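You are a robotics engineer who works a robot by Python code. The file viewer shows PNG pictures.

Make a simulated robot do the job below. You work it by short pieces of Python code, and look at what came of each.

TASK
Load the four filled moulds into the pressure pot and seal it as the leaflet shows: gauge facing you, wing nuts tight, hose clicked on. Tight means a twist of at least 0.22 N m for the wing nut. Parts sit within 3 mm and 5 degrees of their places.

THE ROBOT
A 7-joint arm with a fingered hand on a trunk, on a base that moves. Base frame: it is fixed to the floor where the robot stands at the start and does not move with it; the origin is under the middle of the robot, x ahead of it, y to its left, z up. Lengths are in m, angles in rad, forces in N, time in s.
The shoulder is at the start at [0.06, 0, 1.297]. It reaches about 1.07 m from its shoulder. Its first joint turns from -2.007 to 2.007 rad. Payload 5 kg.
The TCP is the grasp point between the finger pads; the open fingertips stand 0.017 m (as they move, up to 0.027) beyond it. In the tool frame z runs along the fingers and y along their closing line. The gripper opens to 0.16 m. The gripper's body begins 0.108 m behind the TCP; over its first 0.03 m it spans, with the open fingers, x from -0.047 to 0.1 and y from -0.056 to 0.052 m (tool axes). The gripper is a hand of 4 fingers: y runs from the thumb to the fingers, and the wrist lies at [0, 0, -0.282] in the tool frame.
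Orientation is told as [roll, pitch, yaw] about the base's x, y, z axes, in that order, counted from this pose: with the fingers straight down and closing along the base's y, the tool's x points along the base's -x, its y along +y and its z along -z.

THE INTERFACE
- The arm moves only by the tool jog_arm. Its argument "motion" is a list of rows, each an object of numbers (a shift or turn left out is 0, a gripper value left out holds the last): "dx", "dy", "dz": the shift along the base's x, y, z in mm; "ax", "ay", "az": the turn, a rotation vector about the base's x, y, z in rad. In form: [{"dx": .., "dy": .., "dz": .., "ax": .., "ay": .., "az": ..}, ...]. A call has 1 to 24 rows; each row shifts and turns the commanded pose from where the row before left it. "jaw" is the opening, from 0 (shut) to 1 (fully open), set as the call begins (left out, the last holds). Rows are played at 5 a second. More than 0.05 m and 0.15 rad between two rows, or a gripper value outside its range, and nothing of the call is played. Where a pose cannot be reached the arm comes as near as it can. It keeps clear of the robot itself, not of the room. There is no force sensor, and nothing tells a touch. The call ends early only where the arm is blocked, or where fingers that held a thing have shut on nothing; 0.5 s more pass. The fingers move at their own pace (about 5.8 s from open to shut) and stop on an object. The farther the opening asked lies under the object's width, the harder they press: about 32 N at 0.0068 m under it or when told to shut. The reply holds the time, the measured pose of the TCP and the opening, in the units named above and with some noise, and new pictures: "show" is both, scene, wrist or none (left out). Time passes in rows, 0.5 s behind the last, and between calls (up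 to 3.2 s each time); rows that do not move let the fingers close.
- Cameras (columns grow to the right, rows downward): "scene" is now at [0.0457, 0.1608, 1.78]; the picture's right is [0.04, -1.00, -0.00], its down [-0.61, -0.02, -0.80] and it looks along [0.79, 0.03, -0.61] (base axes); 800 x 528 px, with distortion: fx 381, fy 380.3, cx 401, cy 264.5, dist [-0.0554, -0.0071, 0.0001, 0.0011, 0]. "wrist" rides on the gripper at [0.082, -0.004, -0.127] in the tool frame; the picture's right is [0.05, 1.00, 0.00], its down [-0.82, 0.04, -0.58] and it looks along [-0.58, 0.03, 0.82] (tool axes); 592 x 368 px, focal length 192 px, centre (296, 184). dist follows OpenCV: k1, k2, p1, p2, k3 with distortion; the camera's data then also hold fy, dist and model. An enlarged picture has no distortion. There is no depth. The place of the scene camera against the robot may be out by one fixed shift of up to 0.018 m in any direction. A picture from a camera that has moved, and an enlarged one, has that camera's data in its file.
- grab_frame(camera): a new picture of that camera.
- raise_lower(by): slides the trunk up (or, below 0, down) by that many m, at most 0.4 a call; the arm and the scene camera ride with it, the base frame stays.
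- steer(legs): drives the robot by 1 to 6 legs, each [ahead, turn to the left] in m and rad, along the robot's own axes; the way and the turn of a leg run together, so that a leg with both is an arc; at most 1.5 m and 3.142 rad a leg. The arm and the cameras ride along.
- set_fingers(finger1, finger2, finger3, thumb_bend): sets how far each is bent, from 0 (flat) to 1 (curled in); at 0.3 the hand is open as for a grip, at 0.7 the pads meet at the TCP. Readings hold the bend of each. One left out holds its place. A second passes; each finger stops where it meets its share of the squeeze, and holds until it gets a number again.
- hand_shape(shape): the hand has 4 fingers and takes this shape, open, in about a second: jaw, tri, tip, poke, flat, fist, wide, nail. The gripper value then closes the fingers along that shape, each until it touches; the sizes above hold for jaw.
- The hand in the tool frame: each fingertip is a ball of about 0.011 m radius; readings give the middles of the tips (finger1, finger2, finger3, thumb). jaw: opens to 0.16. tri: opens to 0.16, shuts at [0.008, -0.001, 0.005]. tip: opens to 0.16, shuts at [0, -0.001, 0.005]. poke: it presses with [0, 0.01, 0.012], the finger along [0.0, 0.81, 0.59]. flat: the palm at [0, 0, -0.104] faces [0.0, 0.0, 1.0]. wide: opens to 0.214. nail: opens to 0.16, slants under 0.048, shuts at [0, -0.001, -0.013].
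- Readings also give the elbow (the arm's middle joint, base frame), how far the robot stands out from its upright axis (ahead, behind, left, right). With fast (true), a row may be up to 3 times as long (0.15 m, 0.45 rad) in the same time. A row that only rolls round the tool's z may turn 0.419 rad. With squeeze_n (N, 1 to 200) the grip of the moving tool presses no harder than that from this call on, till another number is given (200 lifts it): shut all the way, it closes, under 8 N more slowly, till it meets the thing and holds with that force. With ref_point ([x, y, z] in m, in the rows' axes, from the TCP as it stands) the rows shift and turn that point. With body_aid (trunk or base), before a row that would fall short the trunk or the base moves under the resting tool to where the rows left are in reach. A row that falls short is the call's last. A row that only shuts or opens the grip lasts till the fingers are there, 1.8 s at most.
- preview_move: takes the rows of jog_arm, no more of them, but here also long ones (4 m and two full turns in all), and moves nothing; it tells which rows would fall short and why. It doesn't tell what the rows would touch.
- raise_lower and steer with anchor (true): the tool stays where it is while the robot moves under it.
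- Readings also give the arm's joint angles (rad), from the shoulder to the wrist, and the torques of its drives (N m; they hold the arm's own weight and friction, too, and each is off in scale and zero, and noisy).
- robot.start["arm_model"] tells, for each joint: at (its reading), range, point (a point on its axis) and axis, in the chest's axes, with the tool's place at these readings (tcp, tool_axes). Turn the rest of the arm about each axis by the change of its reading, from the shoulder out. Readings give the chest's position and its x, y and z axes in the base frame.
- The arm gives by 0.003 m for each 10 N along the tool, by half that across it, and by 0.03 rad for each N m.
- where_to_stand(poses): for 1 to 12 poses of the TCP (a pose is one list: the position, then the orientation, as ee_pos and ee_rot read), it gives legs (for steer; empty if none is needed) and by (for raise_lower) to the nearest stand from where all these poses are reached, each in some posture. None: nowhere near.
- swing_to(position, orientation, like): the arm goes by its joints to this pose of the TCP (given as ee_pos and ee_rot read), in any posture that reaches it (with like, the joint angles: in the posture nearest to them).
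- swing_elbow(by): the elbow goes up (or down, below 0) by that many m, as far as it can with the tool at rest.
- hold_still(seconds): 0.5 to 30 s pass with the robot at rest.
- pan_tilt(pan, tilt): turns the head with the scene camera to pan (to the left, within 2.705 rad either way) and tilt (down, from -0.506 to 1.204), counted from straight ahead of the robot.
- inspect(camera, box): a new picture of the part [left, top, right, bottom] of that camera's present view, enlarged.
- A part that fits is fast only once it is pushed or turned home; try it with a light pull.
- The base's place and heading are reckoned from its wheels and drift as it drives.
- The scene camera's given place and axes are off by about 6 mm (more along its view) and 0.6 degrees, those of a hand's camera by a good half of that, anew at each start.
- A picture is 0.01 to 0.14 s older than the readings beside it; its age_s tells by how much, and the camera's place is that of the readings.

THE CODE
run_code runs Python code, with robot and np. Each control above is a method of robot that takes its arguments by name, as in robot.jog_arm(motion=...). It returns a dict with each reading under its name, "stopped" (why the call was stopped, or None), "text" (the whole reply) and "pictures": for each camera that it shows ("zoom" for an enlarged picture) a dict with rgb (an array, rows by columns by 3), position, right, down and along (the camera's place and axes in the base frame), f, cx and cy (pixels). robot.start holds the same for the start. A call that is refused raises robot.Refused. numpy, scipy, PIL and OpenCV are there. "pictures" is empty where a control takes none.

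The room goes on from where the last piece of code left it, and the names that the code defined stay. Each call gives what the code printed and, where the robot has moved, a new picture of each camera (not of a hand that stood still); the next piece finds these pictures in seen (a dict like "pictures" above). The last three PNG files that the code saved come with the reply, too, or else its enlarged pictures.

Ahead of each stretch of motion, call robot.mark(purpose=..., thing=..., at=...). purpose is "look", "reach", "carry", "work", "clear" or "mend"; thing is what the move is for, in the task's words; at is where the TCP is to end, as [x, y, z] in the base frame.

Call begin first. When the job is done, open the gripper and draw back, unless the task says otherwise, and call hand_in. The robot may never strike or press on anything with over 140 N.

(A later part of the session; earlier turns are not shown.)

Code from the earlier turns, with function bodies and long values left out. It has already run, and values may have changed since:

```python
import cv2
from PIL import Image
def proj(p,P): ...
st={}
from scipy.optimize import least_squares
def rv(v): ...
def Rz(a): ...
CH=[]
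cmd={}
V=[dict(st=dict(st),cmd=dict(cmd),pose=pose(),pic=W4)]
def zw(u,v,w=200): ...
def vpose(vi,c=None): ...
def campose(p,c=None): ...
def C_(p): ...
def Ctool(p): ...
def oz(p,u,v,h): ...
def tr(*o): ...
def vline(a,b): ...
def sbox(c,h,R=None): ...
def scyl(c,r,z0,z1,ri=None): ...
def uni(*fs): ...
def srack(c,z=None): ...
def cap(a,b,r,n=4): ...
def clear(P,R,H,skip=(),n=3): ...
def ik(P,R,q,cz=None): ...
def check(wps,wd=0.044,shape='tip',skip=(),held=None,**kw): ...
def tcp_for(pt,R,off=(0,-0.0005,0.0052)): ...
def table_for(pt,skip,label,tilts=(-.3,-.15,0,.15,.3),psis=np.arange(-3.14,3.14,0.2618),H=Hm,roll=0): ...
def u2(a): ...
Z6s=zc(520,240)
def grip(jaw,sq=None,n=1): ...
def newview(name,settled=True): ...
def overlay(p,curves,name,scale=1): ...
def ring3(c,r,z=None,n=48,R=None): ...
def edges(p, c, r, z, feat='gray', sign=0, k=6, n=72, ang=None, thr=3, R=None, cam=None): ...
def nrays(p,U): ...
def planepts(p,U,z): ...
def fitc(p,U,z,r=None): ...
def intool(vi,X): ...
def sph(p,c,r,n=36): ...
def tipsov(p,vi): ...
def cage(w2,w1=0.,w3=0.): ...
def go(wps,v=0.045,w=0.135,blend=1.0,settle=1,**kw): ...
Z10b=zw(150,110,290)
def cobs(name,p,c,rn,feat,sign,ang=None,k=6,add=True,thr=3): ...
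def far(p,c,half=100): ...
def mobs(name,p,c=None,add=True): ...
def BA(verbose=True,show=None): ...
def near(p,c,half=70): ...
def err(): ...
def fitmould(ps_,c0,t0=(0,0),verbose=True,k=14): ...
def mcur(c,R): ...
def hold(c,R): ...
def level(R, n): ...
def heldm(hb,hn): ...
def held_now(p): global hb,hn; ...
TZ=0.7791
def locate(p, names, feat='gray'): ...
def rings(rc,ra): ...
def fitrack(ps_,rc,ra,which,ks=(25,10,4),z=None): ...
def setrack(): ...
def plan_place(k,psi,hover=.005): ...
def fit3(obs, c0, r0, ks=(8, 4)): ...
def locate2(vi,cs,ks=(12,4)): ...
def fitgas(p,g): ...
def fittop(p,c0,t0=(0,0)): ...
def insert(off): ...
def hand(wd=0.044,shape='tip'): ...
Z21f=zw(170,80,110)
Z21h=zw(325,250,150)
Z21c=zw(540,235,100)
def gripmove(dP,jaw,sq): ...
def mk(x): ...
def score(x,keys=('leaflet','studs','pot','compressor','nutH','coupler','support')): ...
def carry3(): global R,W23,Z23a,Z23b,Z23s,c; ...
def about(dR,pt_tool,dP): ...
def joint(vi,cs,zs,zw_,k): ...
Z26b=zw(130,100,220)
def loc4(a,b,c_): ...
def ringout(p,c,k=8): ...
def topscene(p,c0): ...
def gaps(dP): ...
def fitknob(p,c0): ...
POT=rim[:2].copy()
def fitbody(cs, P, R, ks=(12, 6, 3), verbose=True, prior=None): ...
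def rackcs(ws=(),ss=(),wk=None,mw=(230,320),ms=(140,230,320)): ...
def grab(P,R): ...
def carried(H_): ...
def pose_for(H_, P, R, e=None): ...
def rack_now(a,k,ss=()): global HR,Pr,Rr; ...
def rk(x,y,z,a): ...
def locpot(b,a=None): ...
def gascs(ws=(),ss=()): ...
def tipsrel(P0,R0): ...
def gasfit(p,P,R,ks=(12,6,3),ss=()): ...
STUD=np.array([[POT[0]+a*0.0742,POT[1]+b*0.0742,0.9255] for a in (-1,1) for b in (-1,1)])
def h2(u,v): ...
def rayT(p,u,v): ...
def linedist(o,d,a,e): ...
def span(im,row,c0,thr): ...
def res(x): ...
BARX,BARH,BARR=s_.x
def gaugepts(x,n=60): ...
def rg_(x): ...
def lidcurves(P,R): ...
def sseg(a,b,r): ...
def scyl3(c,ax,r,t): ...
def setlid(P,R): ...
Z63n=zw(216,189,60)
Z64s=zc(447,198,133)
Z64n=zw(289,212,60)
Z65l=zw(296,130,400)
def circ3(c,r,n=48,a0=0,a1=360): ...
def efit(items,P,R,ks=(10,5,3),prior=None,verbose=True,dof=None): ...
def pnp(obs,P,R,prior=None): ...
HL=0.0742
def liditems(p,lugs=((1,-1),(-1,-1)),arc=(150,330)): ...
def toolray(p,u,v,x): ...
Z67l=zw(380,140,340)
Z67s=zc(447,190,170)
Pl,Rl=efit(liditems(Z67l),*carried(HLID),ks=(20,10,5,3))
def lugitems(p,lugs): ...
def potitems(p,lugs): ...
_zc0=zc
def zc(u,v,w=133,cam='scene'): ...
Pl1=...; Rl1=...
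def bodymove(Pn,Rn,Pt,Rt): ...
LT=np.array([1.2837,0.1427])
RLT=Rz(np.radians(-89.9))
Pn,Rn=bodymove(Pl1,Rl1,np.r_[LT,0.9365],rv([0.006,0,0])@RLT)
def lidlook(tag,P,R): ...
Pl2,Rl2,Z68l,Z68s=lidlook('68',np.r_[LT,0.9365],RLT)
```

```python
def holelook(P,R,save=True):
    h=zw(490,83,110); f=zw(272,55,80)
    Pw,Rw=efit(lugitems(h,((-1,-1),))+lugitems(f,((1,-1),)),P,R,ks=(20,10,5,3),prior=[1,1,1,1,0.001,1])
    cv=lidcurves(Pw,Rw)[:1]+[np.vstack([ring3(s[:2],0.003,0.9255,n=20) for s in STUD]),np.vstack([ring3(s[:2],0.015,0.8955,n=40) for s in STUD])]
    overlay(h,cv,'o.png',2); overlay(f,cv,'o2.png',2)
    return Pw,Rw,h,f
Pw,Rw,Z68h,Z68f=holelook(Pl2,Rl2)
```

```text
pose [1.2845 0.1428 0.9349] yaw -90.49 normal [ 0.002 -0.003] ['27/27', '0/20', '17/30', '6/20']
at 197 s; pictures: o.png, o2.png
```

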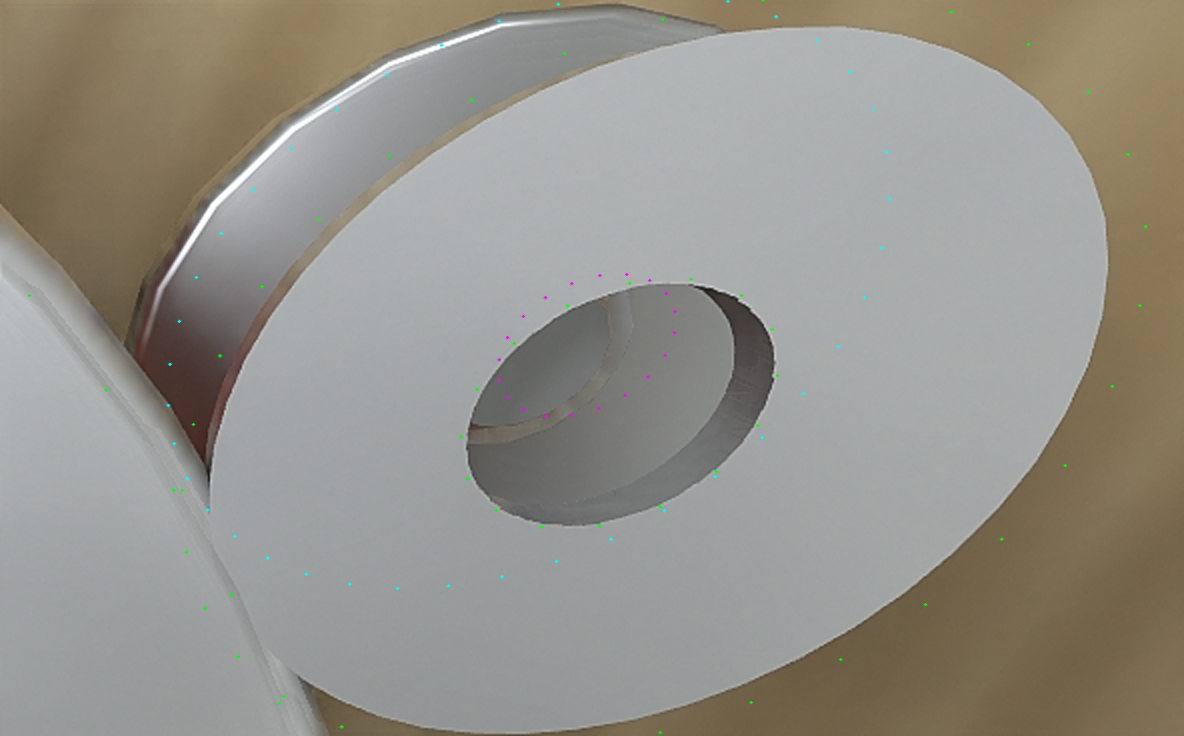

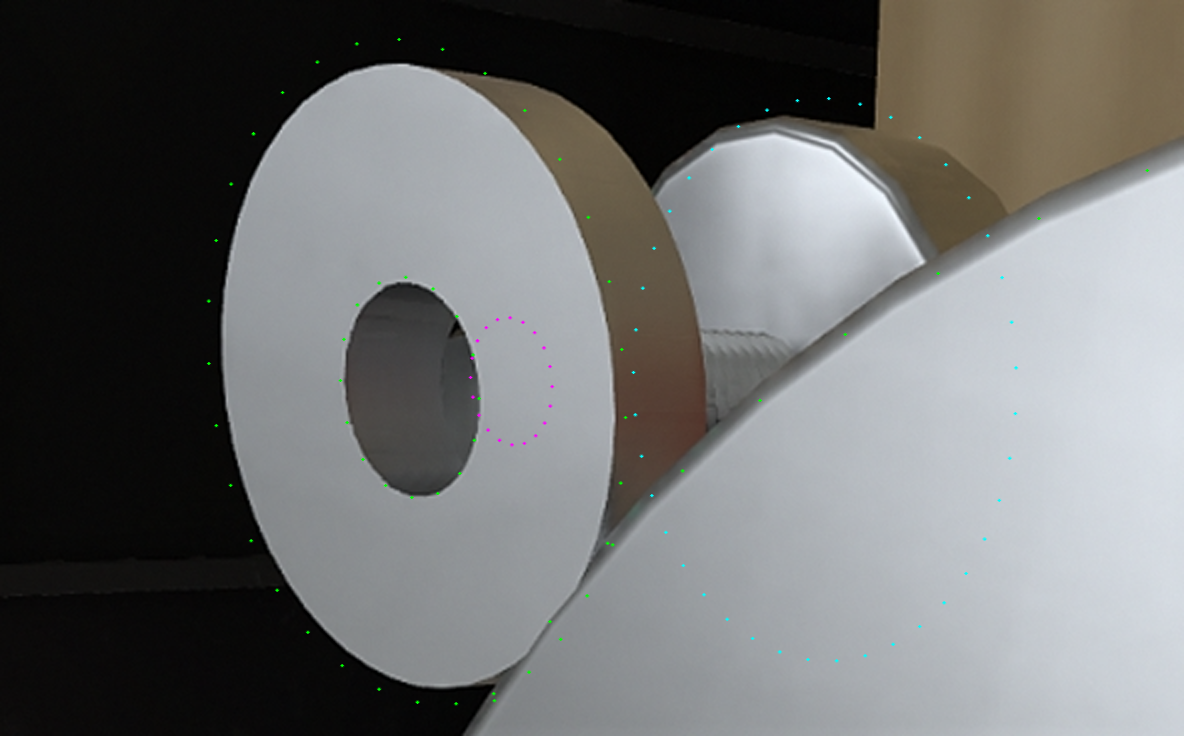

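```python
U1=np.array([h2(*q) for q in [(607,303),(612,330),(598,368),(566,400),(520,420),(475,427)]]); U2=np.array([h2(*q) for q in [(630,297),(632,335),(615,378),(575,415),(520,437),(472,443)]])
print(fitc(Z68h,U1,0.9255),fitc(Z68h,U2,0.925),fitc(Z68h,U1,0.9255,0.0031),fitc(Z68h,U2,0.925,0.0038)); print(STUD[1], Pw+Rw@[-HL,-HL,0], STUD[0],Pw+Rw@[HL,-HL,0])
for z_ in (0.9255,0.9268): print(oz(Z68f,*h2(441,378),z_-TZ))
for z_ in (0.9335,0.9345):
    print([ (oz(Z68s,*h2(*q),z_-TZ)-oz(Z64s,*h2(*q0),0.9255-TZ))[:2].round(4) for q,q0 in (((326,228),(258,165)),((1057,93),(1079,7)),((521,858),(490,879)))])
```

```text
(array([1.2097, 0.2146, 0.0033]), '6/6') (array([1.2099, 0.2149, 0.0039]), '6/6') (array([1.2098, 0.2148, 0.0031]), '6/6') (array([1.2099, 0.215 , 0.0038]), '6/6')
[1.2092 0.217  0.9255] [1.211  0.2177 0.9352] [1.2092 0.0686 0.9255] [1.2097 0.0693 0.9348]
[1.2094 0.0633 0.9255]
[1.2094 0.0645 0.9268]
[array([0.0013, 0.0025]), array([0.0015, 0.0013]), array([-0.0007,  0.0029])]
[array([0.001 , 0.0016]), array([0.001 , 0.0004]), array([-0.0009,  0.0022])]
at 197 s; pictures: none, as the robot has not moved
```

```python
Pl2=np.array([1.2842,0.1448,0.9335]); Rl2=Rz(np.radians(-90.45))
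Pn,Rn=bodymove(Pl2,Rl2,np.r_[LT,0.9330],RLT)
go([(Pn,Rn,0.009)],settle=1)
Pl3,Rl3,Z69l,Z69s=lidlook('69',np.r_[LT,0.933],RLT)
Image.open('o2.png').save('o3.png')
Pw,Rw,Z69h,Z69f=holelook(Pl3,Rl3)
```

```text
t 197.6 stop None | cmd [1.2843 0.1292 0.9657] fk-cmd [-0.4 -0.4 -0.5] ee-cmd [-0.8 -0.9 -1.4] rot err [ 0.     0.003 -0.002] w 0.0004
   q [0.148, 0.445, 0.079, 1.817, -0.644, 1.763, -0.641] tau [-1.9, -22.59, -1.83, -11.71, -0.34, 1.57, 0.15] chest z 1.0862 elbow [ 1.249 -0.044  1.421]
cam-derived minus cmd [-0.8 -0.3 -1.9] [-0.0016  0.0063 -0.001 ] readings minus cmd [-0.6 -0.7 -1. ] [ 0.0001  0.0032 -0.0019]
pose [1.284  0.1404 0.9354] yaw -90.20 normal [-0.    -0.017] ['25/25', '20/20', '30/30', '19/20']
pose [1.2838 0.1432 0.9338] yaw -90.19 normal [-0.002 -0.017] ['28/30', '16/18', '30/30', '20/20', '23/24', '19/20']
pnp res [-1.2 -0.6  2.7 -1.   2.   1.3  1.1  0.8  2.4  0.6]
[1.2837 0.1408 0.9363] yaw -90.15 [-0.001 -0.013]
pose [1.2841 0.1406 0.9353] yaw -90.19 normal [-0.001 -0.016] ['25/25', '0/20', '19/30', '6/20']
at 198 s; pictures: scene, wrist, o3.png, o.png, o2.png
```

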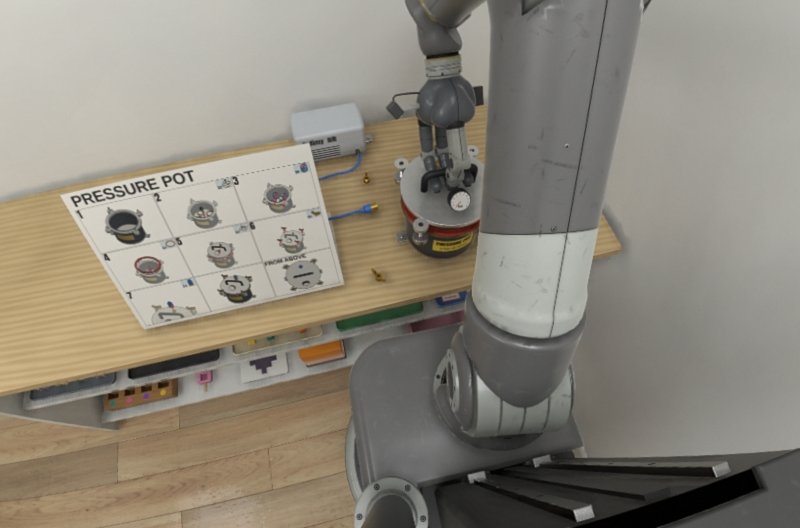

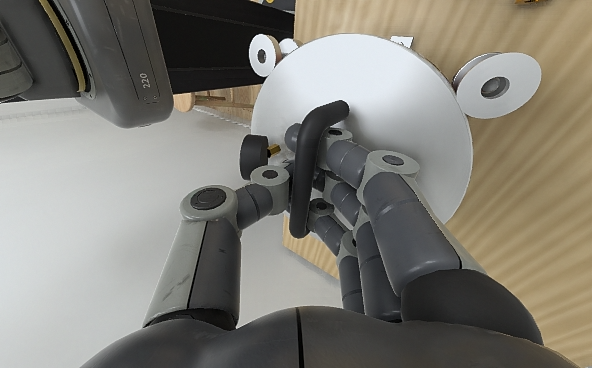

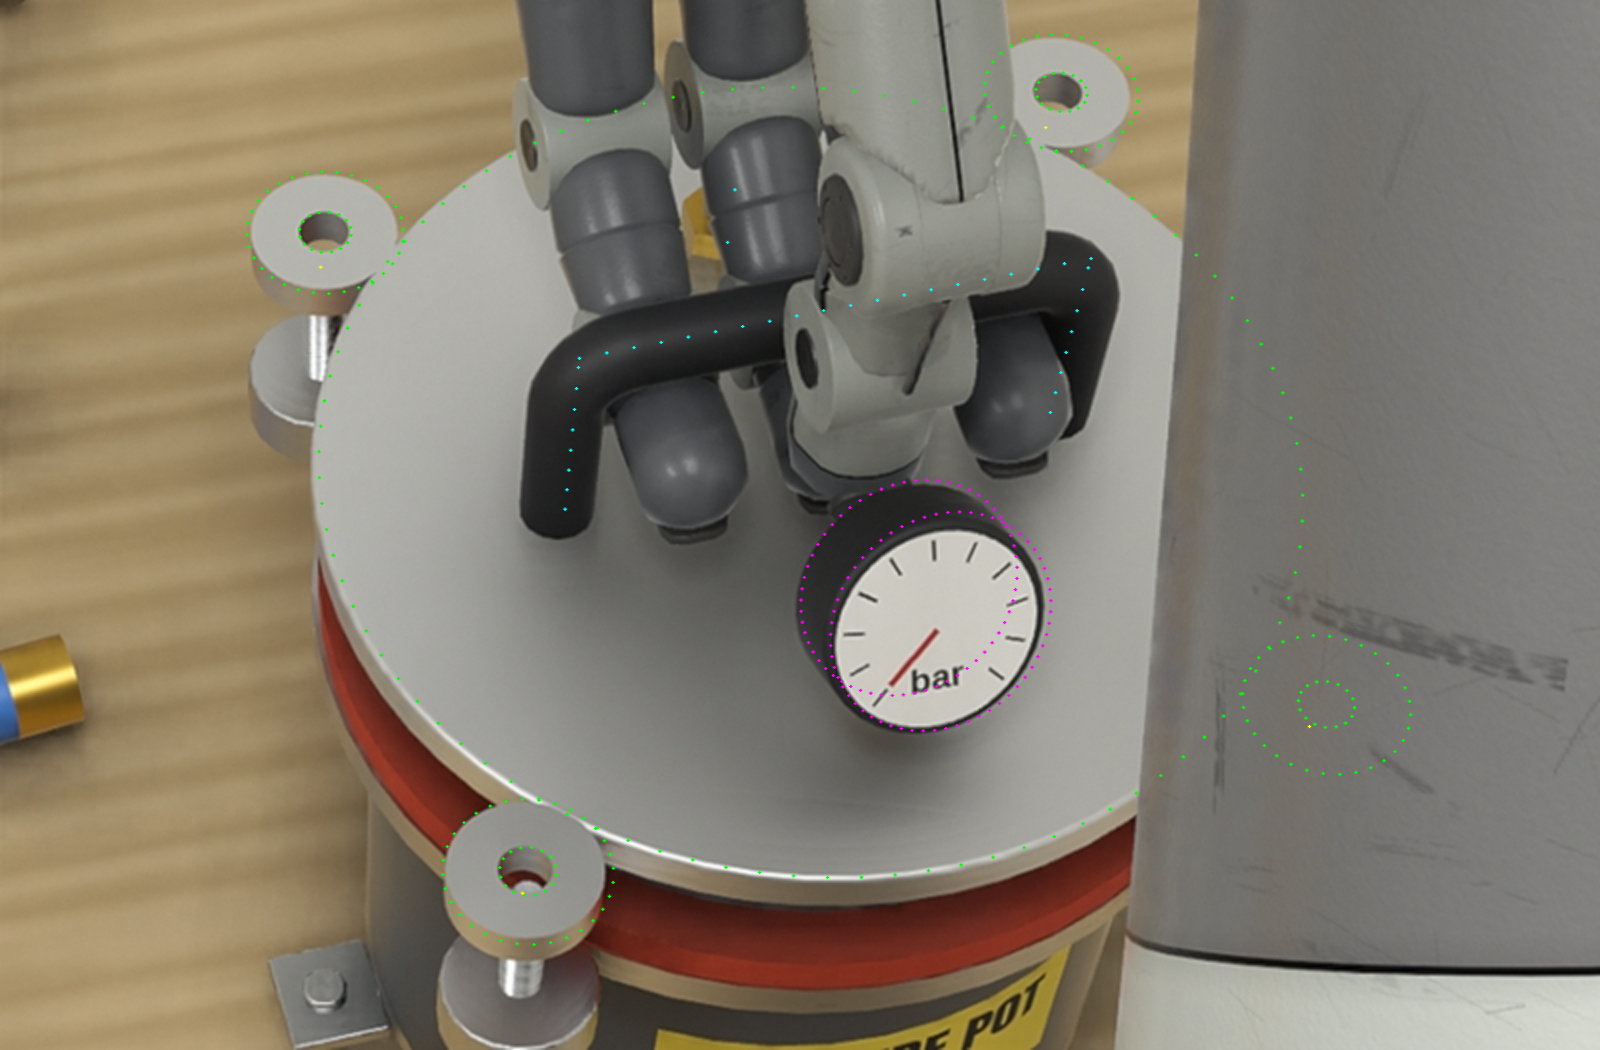

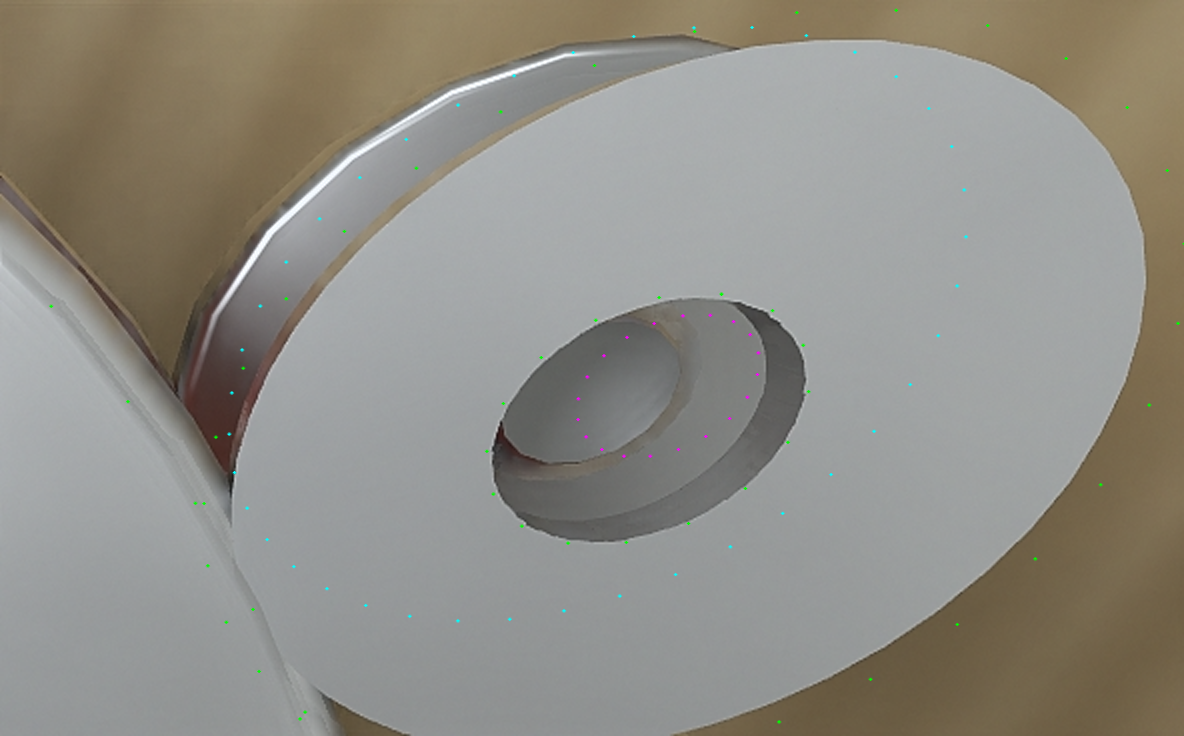

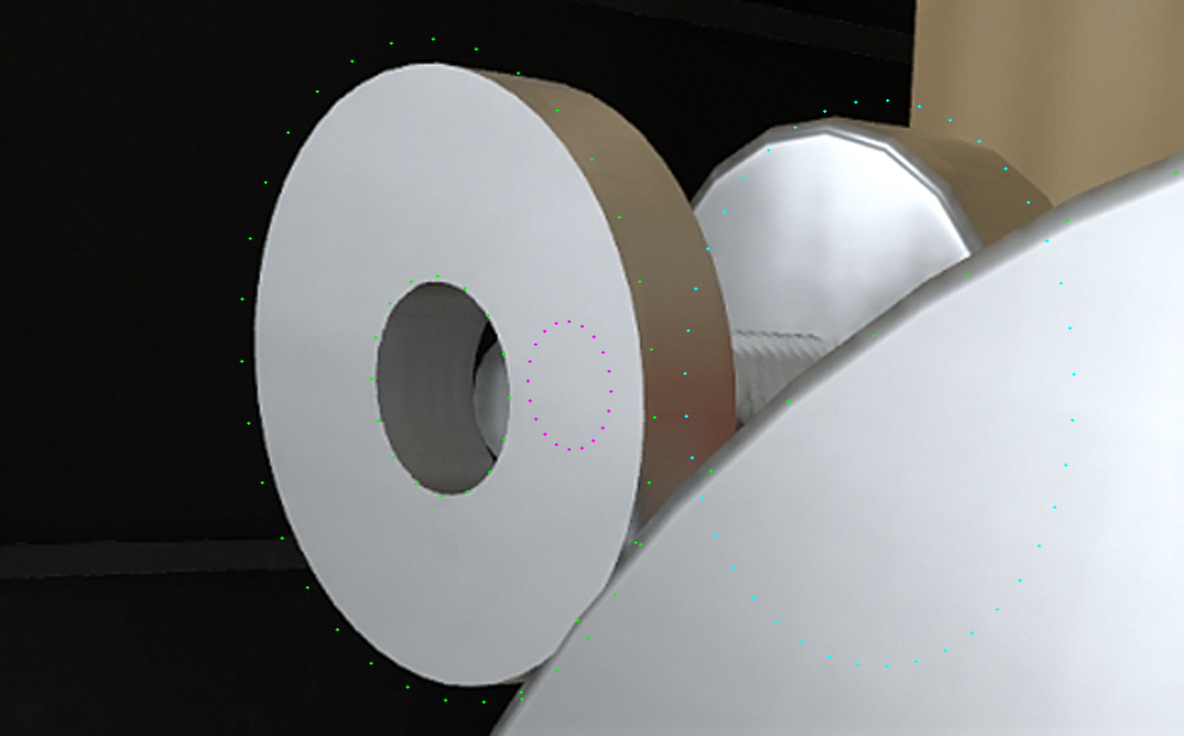

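```python
go([(cmd['P']+[-0.0002,-0.0004,-0.009],None,0.003)],settle=0)
Pl4,Rl4,Z70l,Z70s=lidlook('70',np.r_[LT,0.925],RLT)
```

```text
t 199.0 stop None | cmd [1.2841 0.1288 0.9567] fk-cmd [-0.6 -0.2  0.3] ee-cmd [-1.7 -0.4 -1.1] rot err [ 0.     0.003 -0.002] w 0.0004
   q [0.147, 0.456, 0.079, 1.824, -0.634, 1.738, -0.627] tau [-1.47, -21.81, -2.01, -11.21, -0.26, 1.5, 0.16] chest z 1.0862 elbow [ 1.251 -0.041  1.417]
cam-derived minus cmd [ 0.5 -0.2 -2.6] [-0.0015  0.0053  0.0002] readings minus cmd [-1.1 -0.3 -0.4] [ 0.0005  0.003  -0.0017]
pose [1.284  0.1409 0.9264] yaw -89.81 normal [-0.    -0.027] ['26/27', '18/20', '30/30', '20/20']
pose [1.2831 0.1434 0.9256] yaw -89.83 normal [-0.005 -0.027] ['29/30', '17/20', '30/30', '20/20', '23/23', '20/20']
pnp res [-1.1 -1.3  3.5 -1.9  3.2  1.5  2.2  0.9  3.2  0.8]
[1.2834 0.1412 0.9276] yaw -89.79 [-0.004 -0.024]
at 199 s; pictures: scene, wrist, o.png, o2.png
```

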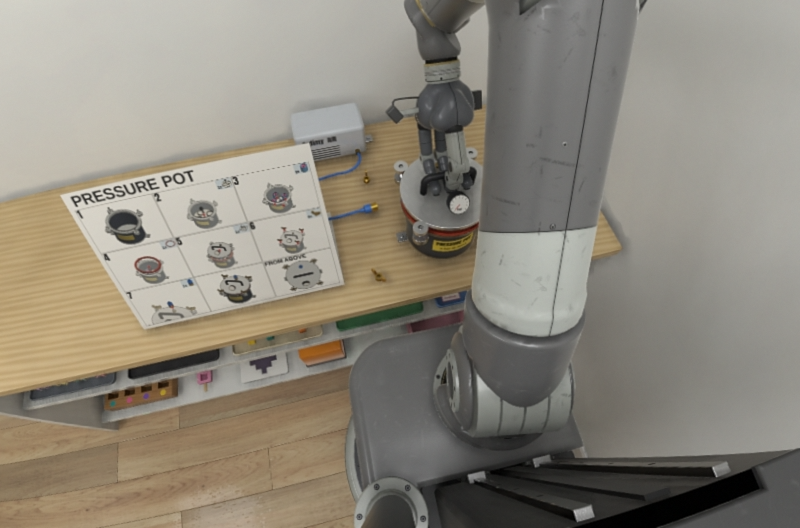

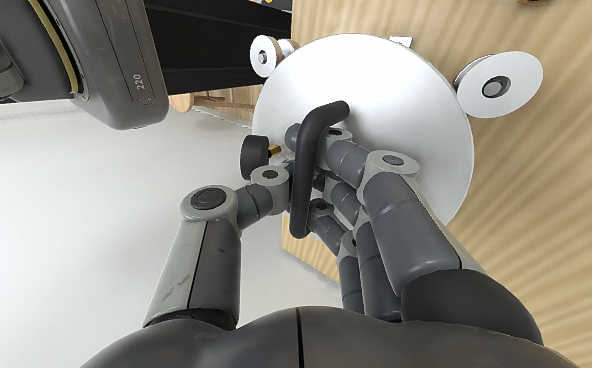

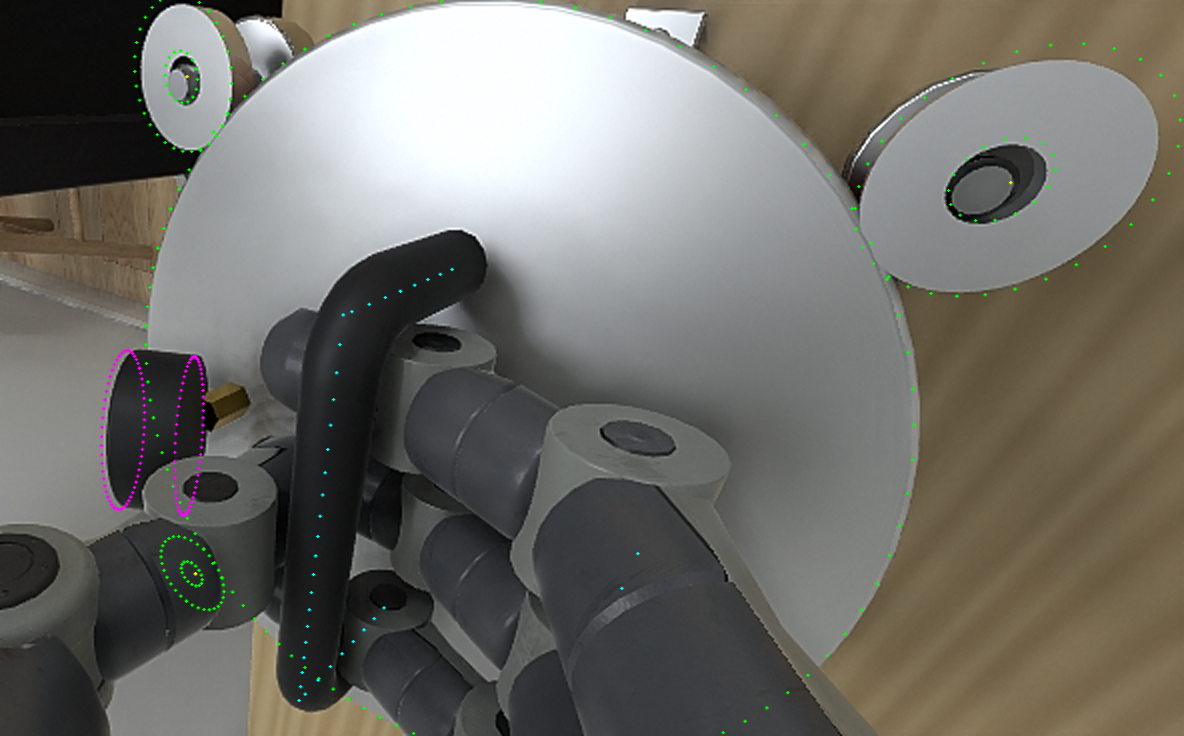

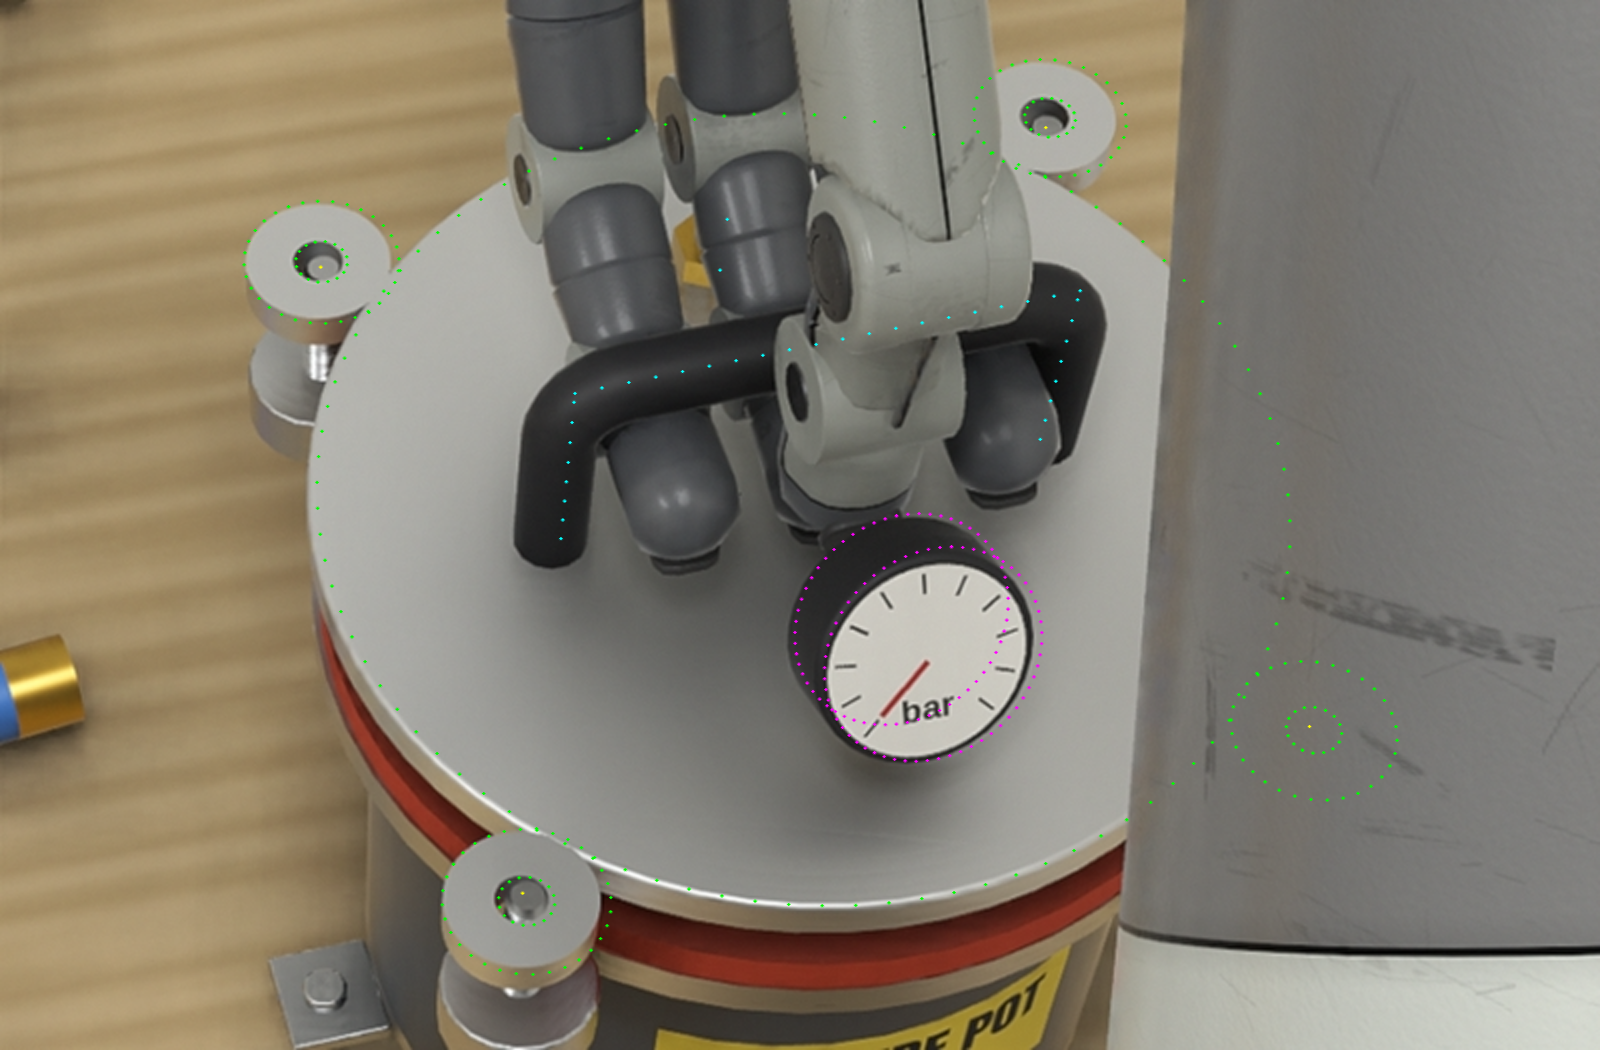

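```python
go([(cmd['P']+[0.0003,-0.0004,-0.0158],None,0.004)],settle=1)
Pl5,Rl5,Z71l,Z71s=lidlook('71',np.r_[LT,0.9112],RLT)
print(intool(len(V)-1,Pl5+Rl5@[0,0,BARH]),st['fingertips'],st['bend'])
```

```text
t 200.6 stop None | cmd [1.2844 0.1284 0.9409] fk-cmd [-1.4  0.  -0.6] ee-cmd [-1.9  1.1 -1.4] rot err [ 0.001  0.005 -0.003] w 0.0004
   q [0.147, 0.48, 0.079, 1.836, -0.613, 1.689, -0.602] tau [-1.91, -20.54, -1.22, -10.39, -0.18, 0.99, 0.18] chest z 1.0863 elbow [ 1.257 -0.033  1.409]
cam-derived minus cmd [-0.5  0.1 -1.9] [ 0.0028  0.0054 -0.0012] readings minus cmd [-1.7  0.6 -1. ] [ 0.001   0.0053 -0.0031]
pose [1.2835 0.141  0.9143] yaw -89.98 normal [-0.    -0.003] ['22/24', '14/18', '29/30', '13/14']
pose [1.2829 0.1427 0.9126] yaw -89.97 normal [ 0.001 -0.004] ['28/29', '9/15', '29/30', '10/13', '20/21', '12/17']
pnp res [-0.1 -0.9  1.6 -1.5  1.9  0.3  1.4  0.4  2.1  0.5]
[1.2831 0.1412 0.9142] yaw -89.96 [ 0.002 -0.   ]
[-0.0001  0.001  -0.0211] [[0.0304, -0.0059, 0.0004], [-0.0006, 0.0115, 0.0075], [-0.0295, -0.005, 0.0016], [-0.0003, -0.0049, 0.0005]] [0.76, 0.69, 0.76, 0.74]
at 201 s; pictures: scene, wrist, o.png, o2.png
```

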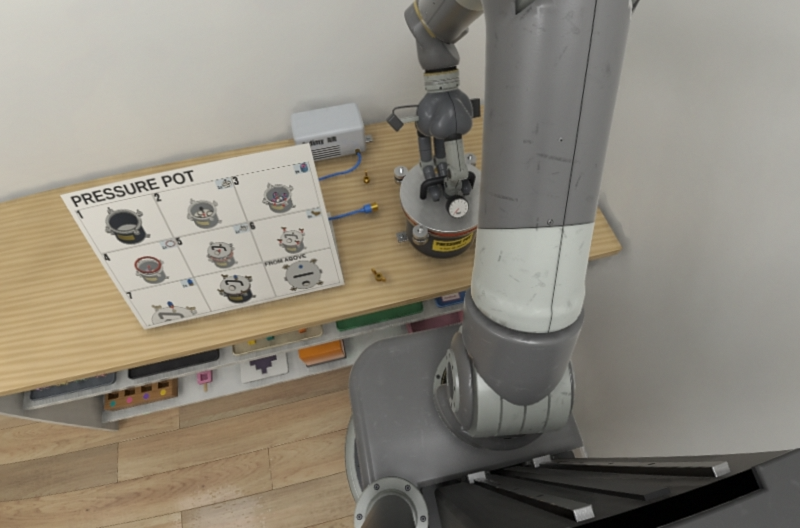

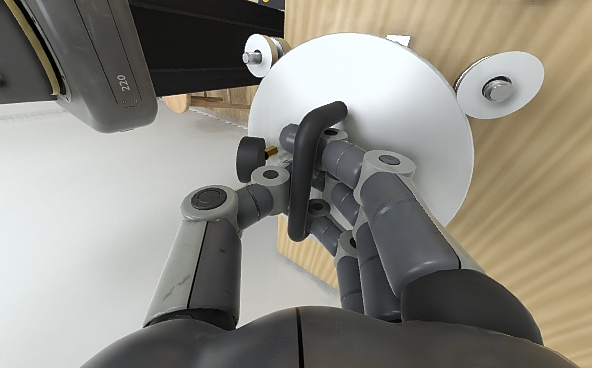

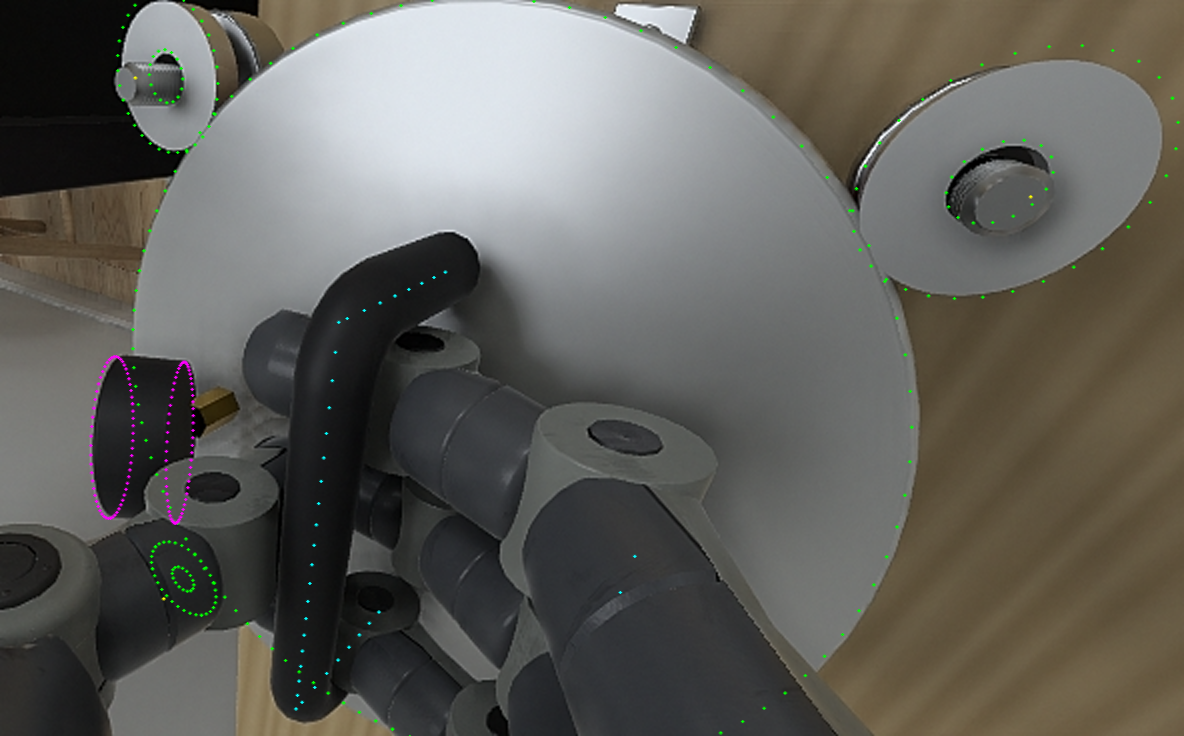

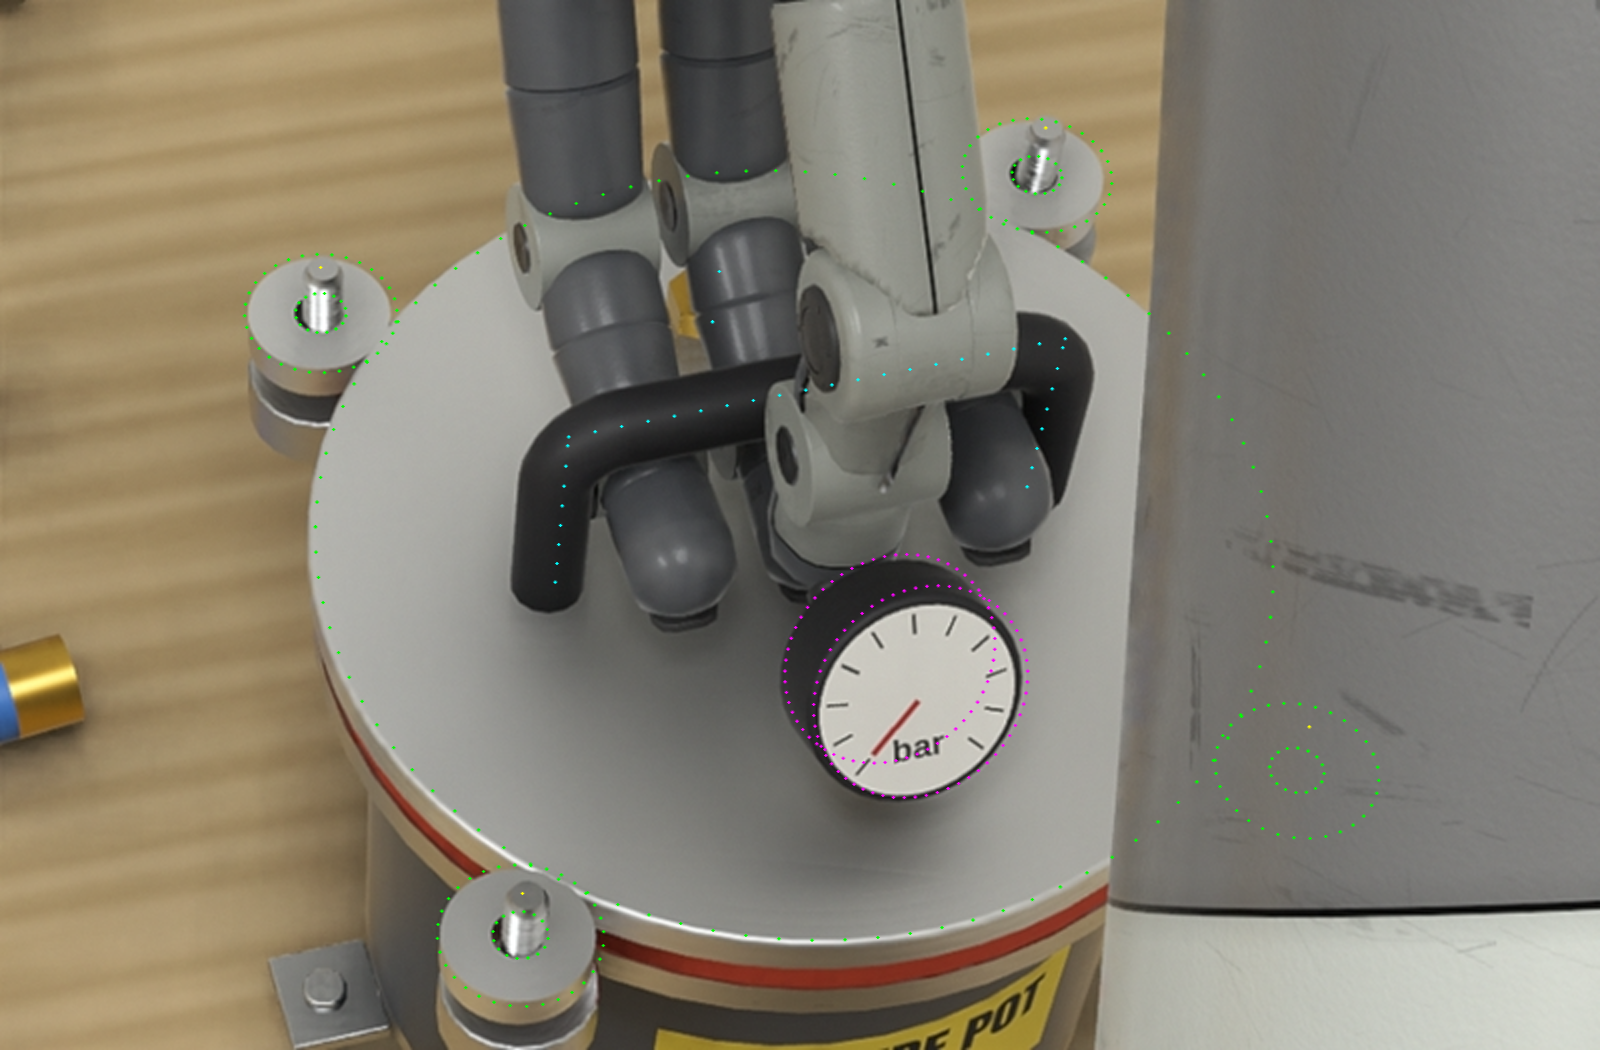

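```python
LP=np.array([1.2829,0.1427,0.9126]); LR=Rz(np.radians(-89.95)); setlid(LP,LR)
def toolray(p,u,v,x):
    o,d=rayT(p,u,v); Pv,Rv=vpose(p['vi'] if 'vi' in p else p['view']); o=Rv.T@(o-Pv); d=Rv.T@d
    return o+d*(x-o[0])/d[0]
print(Z65l.keys())
print('th',toolray(Z65l,*h2(436,491),0.0135),toolray(Z65l,*h2(265,572),0.016),'f1',toolray(Z65l,*h2(815,381),0.0415),toolray(Z65l,*h2(988,471),0.043))
BAR2=LP+[0,0,BARH]; R_=cmd['R']
for up,w in ((0,0.0),(0,0.012),(0,0.022),(0.005,0.016),(0.01,0.022),(0.02,0.022),(0.03,0.022)):
    P_=tcp_for(BAR2,R_,(0,0.001,-0.021+up)); print(up,w,clear(P_,R_,hand(w,'jaw'),n=4))
```

```text
dict_keys(['position', 'right', 'down', 'along', 'f', 'cx', 'cy', 'age_s', 'rgb', 'cam', 'st', 'vi'])
th [ 0.0135 -0.0373 -0.0169] [ 0.016  -0.0591 -0.0496] f1 [ 0.0415  0.0419 -0.0127] [ 0.043   0.0549 -0.0516]
0 0.0 [(-4, 'gauge', 'th'), (0, 'handle', 'f1'), (3, 'lid', 'f3'), (7, 'nipple', 'f2')]
0 0.012 [(-8, 'gauge', 'th'), (0, 'handle', 'f1'), (0, 'lid', 'f3'), (3, 'nipple', 'f2')]
0 0.022 [(-9, 'gauge', 'th'), (-3, 'lid', 'f3'), (0, 'handle', 'f1'), (1, 'nipple', 'f2')]
0.005 0.016 [(-4, 'gauge', 'th'), (0, 'handle', 'f1'), (3, 'lid', 'f3'), (4, 'nipple', 'f2')]
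0.01 0.022 [(-4, 'gauge', 'th'), (1, 'handle', 'f1'), (4, 'nipple', 'f2'), (6, 'lid', 'f3')]
0.02 0.022 [(4, 'handle', 'f1'), (5, 'gauge', 'th'), (7, 'nipple', 'f2'), (14, 'lid', 'f3')]
0.03 0.022 [(2, 'handle', 'f1'), (11, 'nipple', 'f2'), (14, 'gauge', 'th'), (22, 'lid', 'f3')]
at 201 s; pictures: none, as the robot has not moved
```

```python
Z72h=zc(367,180,45); Z72f=zc(378,275,45)
def sheet(ps,name,cols=3,w=592,h=368):
    ims=[cv2.resize(p['rgb'] if isinstance(p,dict) else p,(w,h),interpolation=cv2.INTER_CUBIC) for p in ps]
    while len(ims)%cols: ims.append(np.zeros((h,w,3),np.uint8))
    Image.fromarray(np.vstack([np.hstack(ims[i:i+cols]) for i in range(0,len(ims),cols)])).save(name)
sheet([Z63n,Z64n,Z21f,Z21h,Z21c,Z72h,Z72f,Z26b,Z10b],'n.png')
```

```text
at 201 s; pictures: n.png
```

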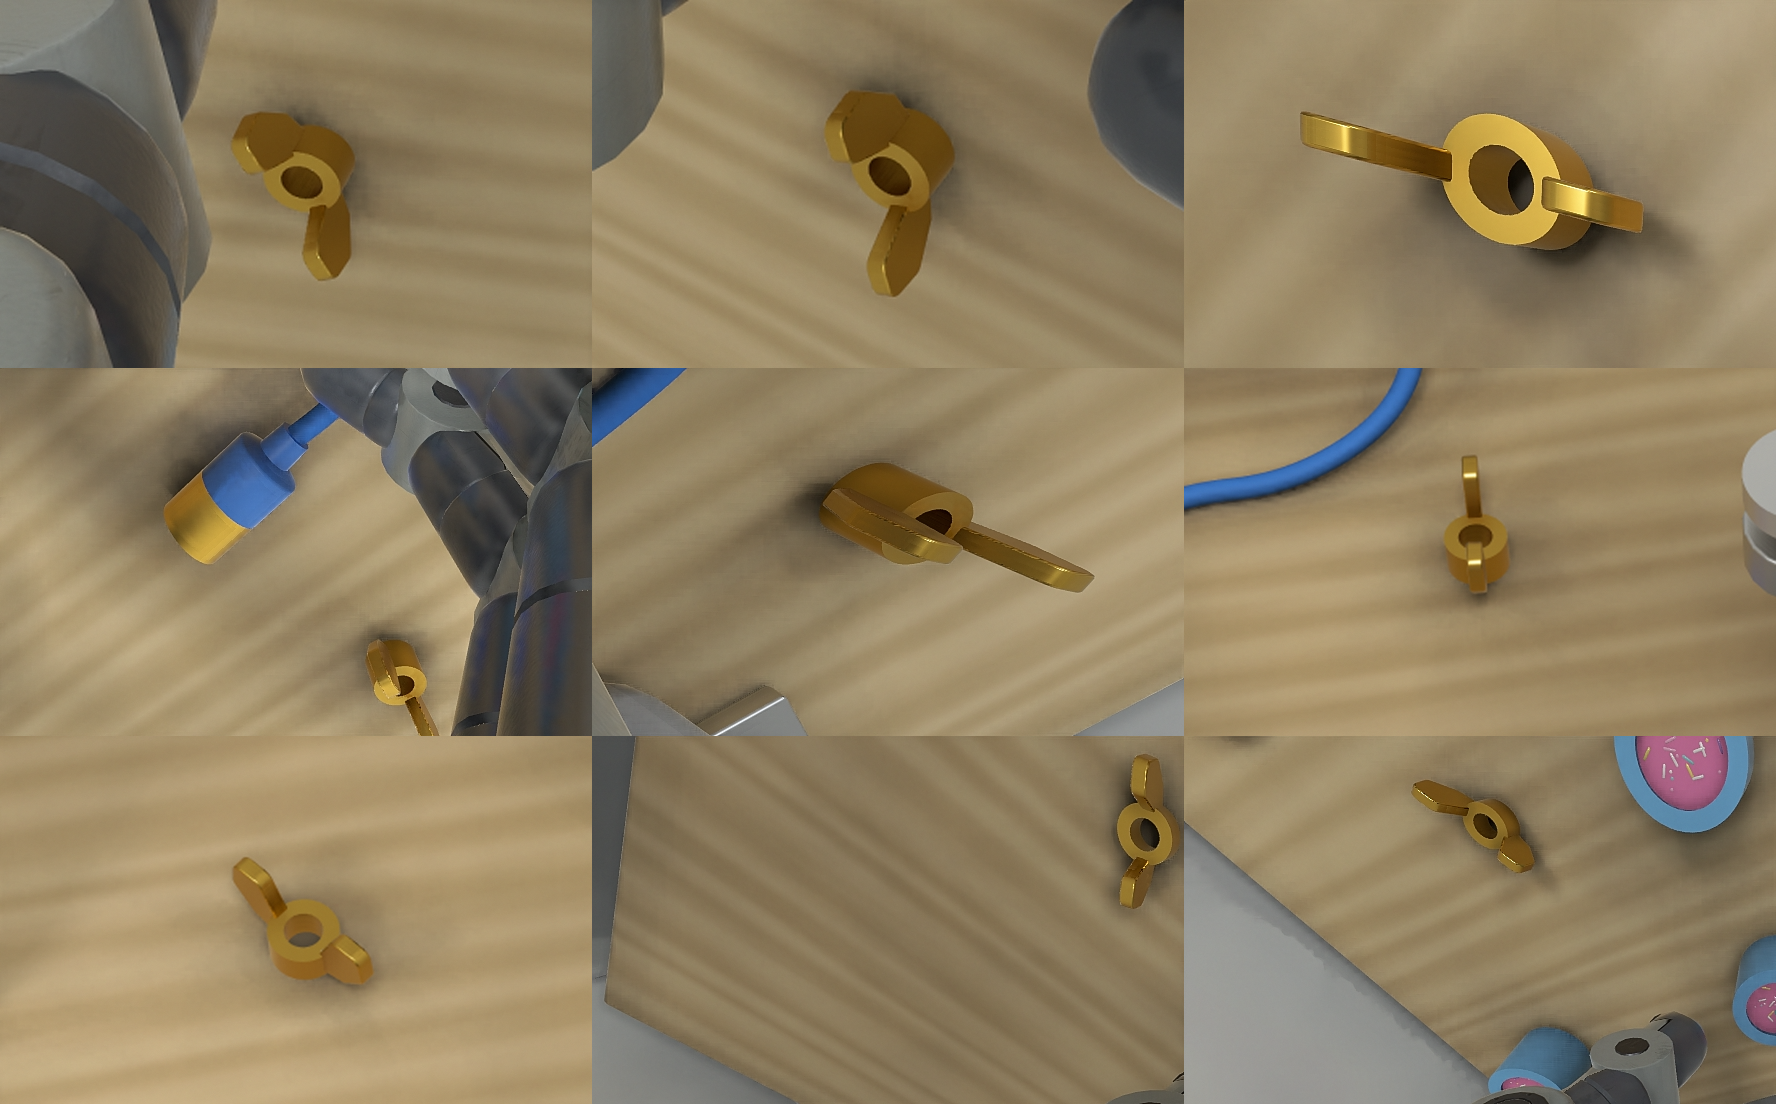

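```python
def goldmask(p,thr=0.62):
    im=cv2.GaussianBlur(p['rgb'],(0,0),0.8).astype(float); mx=im.max(2); s=(mx-im.min(2))/(mx+6)
    m=((s>thr)&(im[...,0]>im[...,2])&(im[...,1]>0.45*im[...,0])).astype(np.uint8)
    return cv2.morphologyEx(m,cv2.MORPH_CLOSE,np.ones((5,5),np.uint8))
def contour(p,X,rad=0.032,thr=0.62,n=120):
    m=goldmask(p,thr); c=C_(p); u=proj(c,np.array(X))[0]; pr=rad*c['f']/((np.array(X)-c['position'])@c['along'])*1.4
    cs,_=cv2.findContours(m,cv2.RETR_EXTERNAL,cv2.CHAIN_APPROX_NONE)
    U=np.vstack([k[:,0] for k in cs if len(k)>25]).astype(float)
    U=U[(np.linalg.norm(U-u,axis=1)<pr)&(U.min(1)>1)&(U[:,0]<m.shape[1]-2)&(U[:,1]<m.shape[0]-2)]
    return U[np.linspace(0,len(U)-1,min(n,len(U))).astype(int)]
NUTM=np.array([0.00825,0.009,0.0017, 0.008,0.001, 0.016,0.005, 0.0205,0.014, 0.020,0.0195, 0.016,0.0205, 0.0115,0.017, 0.006,0.010])
def nutparts(m=None):
    m=NUTM if m is None else m; a=np.linspace(0,2*np.pi,32,endpoint=False); c=np.c_[np.cos(a),np.sin(a),0*a]*m[0]
    w=m[3:].reshape(-1,2); wing=np.array([[x,y,z] for x,z in w for y in (-m[2],m[2])])
    return [np.vstack([c,c+[0,0,m[1]]]),wing,wing*[-1,1,1]]
def sdpoly(U,H):
    A=H; B=np.roll(H,-1,0); E=B-A; D=U[:,None]-A[None]
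    t=np.clip((D*E).sum(2)/((E*E).sum(1)+1e-12),0,1); d=np.linalg.norm(D-t[...,None]*E,axis=2).min(1)
    cr=E[None,:,0]*D[...,1]-E[None,:,1]*D[...,0]; ins=(cr>=0).all(1)|(cr<=0).all(1)
    return np.where(ins,-d,d)
def hulls(c,parts,P,R):
    out=[]
    for X in parts:
        u=proj(c,X@R.T+P); out.append(u[cv2.convexHull(u.astype(np.float32),returnPoints=False)[:,0]])
    return out
def silres(c,U,parts,P,R):
    sc=((P-c['position'])@c['along'])/c['f']*1000
    return (np.min([sdpoly(U,H) for H in hulls(c,parts,P,R)],0)+0.3)*sc
def drawn(p,P,R,parts=None,U=None,sc=1):
    im=cv2.resize(np.ascontiguousarray(p['rgb']),None,fx=sc,fy=sc,interpolation=cv2.INTER_CUBIC)
    for H in hulls(C_(p),nutparts() if parts is None else parts,P,R): cv2.polylines(im,[np.round(((H+0.5)*sc-0.5)*16).astype(np.int32)],True,(0,255,0),1,cv2.LINE_AA,4)
    if U is not None:
        for u in U: cv2.circle(im,tuple(np.round((u+0.5)*sc-0.5).astype(int)),1,(255,0,255),-1)
    return im
NUT={'R':[1.5498,0.3243,np.radians(125)],'F':[1.1194,0.0557,np.radians(128)],'H':[1.1473,0.3212,np.radians(84)],'C':[0.9449,0.4114,np.radians(150)]}
NV=[('R',Z63n),('R',Z64n),('R',Z26b),('R',Z10b),('R',Z6s),('F',Z21f),('F',Z72f),('H',Z72h),('C',Z21c)]
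NU=[contour(p,[*NUT[k][:2],TZ+0.01],thr=0.58) for k,p in NV]; NC=[C_(p) for k,p in NV]; ks_=list(NUT)
for k in ks_:
    best=min((sum(np.minimum(abs(silres(c,U,nutparts(),np.r_[NUT[k][:2],TZ],Rz(a))),4).sum() for (kk,_),c,U in zip(NV,NC,NU) if kk==k),a) for a in np.radians(np.arange(0,180,3)))
    NUT[k][2]=best[1]
def fN(x):
    m=x[:17]; o=[(m-NUTM)/0.002]; parts=nutparts(m)
    for i,((k,_),c,U) in enumerate(zip(NV,NC,NU)):
        j=17+3*ks_.index(k); off=x[29+3*i:32+3*i]
        o+=[silres(c,U,parts,np.r_[x[j:j+2],TZ]+off,Rz(x[j+2]))/0.3/3,off/0.0007]
    return np.concatenate(o)
x0=np.r_[NUTM,np.ravel([NUT[k] for k in ks_]),np.zeros(27)]
sN=least_squares(lambda d:fN(x0+d),0*x0,loss='soft_l1',x_scale=[1e-3]*17+[1e-3,1e-3,0.05]*4+[1e-3]*27,max_nfev=25); x=x0+sN.x
NUTM=x[:17]; print((NUTM*1000).round(1))
for i,k in enumerate(ks_): NUT[k]=x[17+3*i:20+3*i]; print(k,NUT[k][:2],np.degrees(NUT[k][2]))
print((x[29:]*1000).round(1))
sheet([drawn(p,np.r_[NUT[k][:2],TZ]+x[29+3*i:32+3*i],Rz(NUT[k][2]),U=NU[i]) for i,(k,p) in enumerate(NV)],'n.png')
```

```text
[ 7.6 10.4  1.7  8.   1.7 14.1  4.8 19.4 12.1 18.8 20.1 15.6 21.7 11.2 21.   6.2  9.9]
R [1.5493 0.3232] 114.0562819100965
F [1.1196 0.0543] 123.73903907299425
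H [1.1475 0.3194] 80.91486299917295
C [0.9459 0.408 ] 121.14475734596586
[-0.3 -0.1 -0.1  0.4 -0.4 -0.  -0.1 -0.2 -0.9  0.   0.7 -0.2  0.1  0.1  0.1 -0.3  0.1  0.   0.3 -0.1  0.  -0.   0.   0.  -0.   0.  -0.1]
at 201 s; pictures: n.png
```

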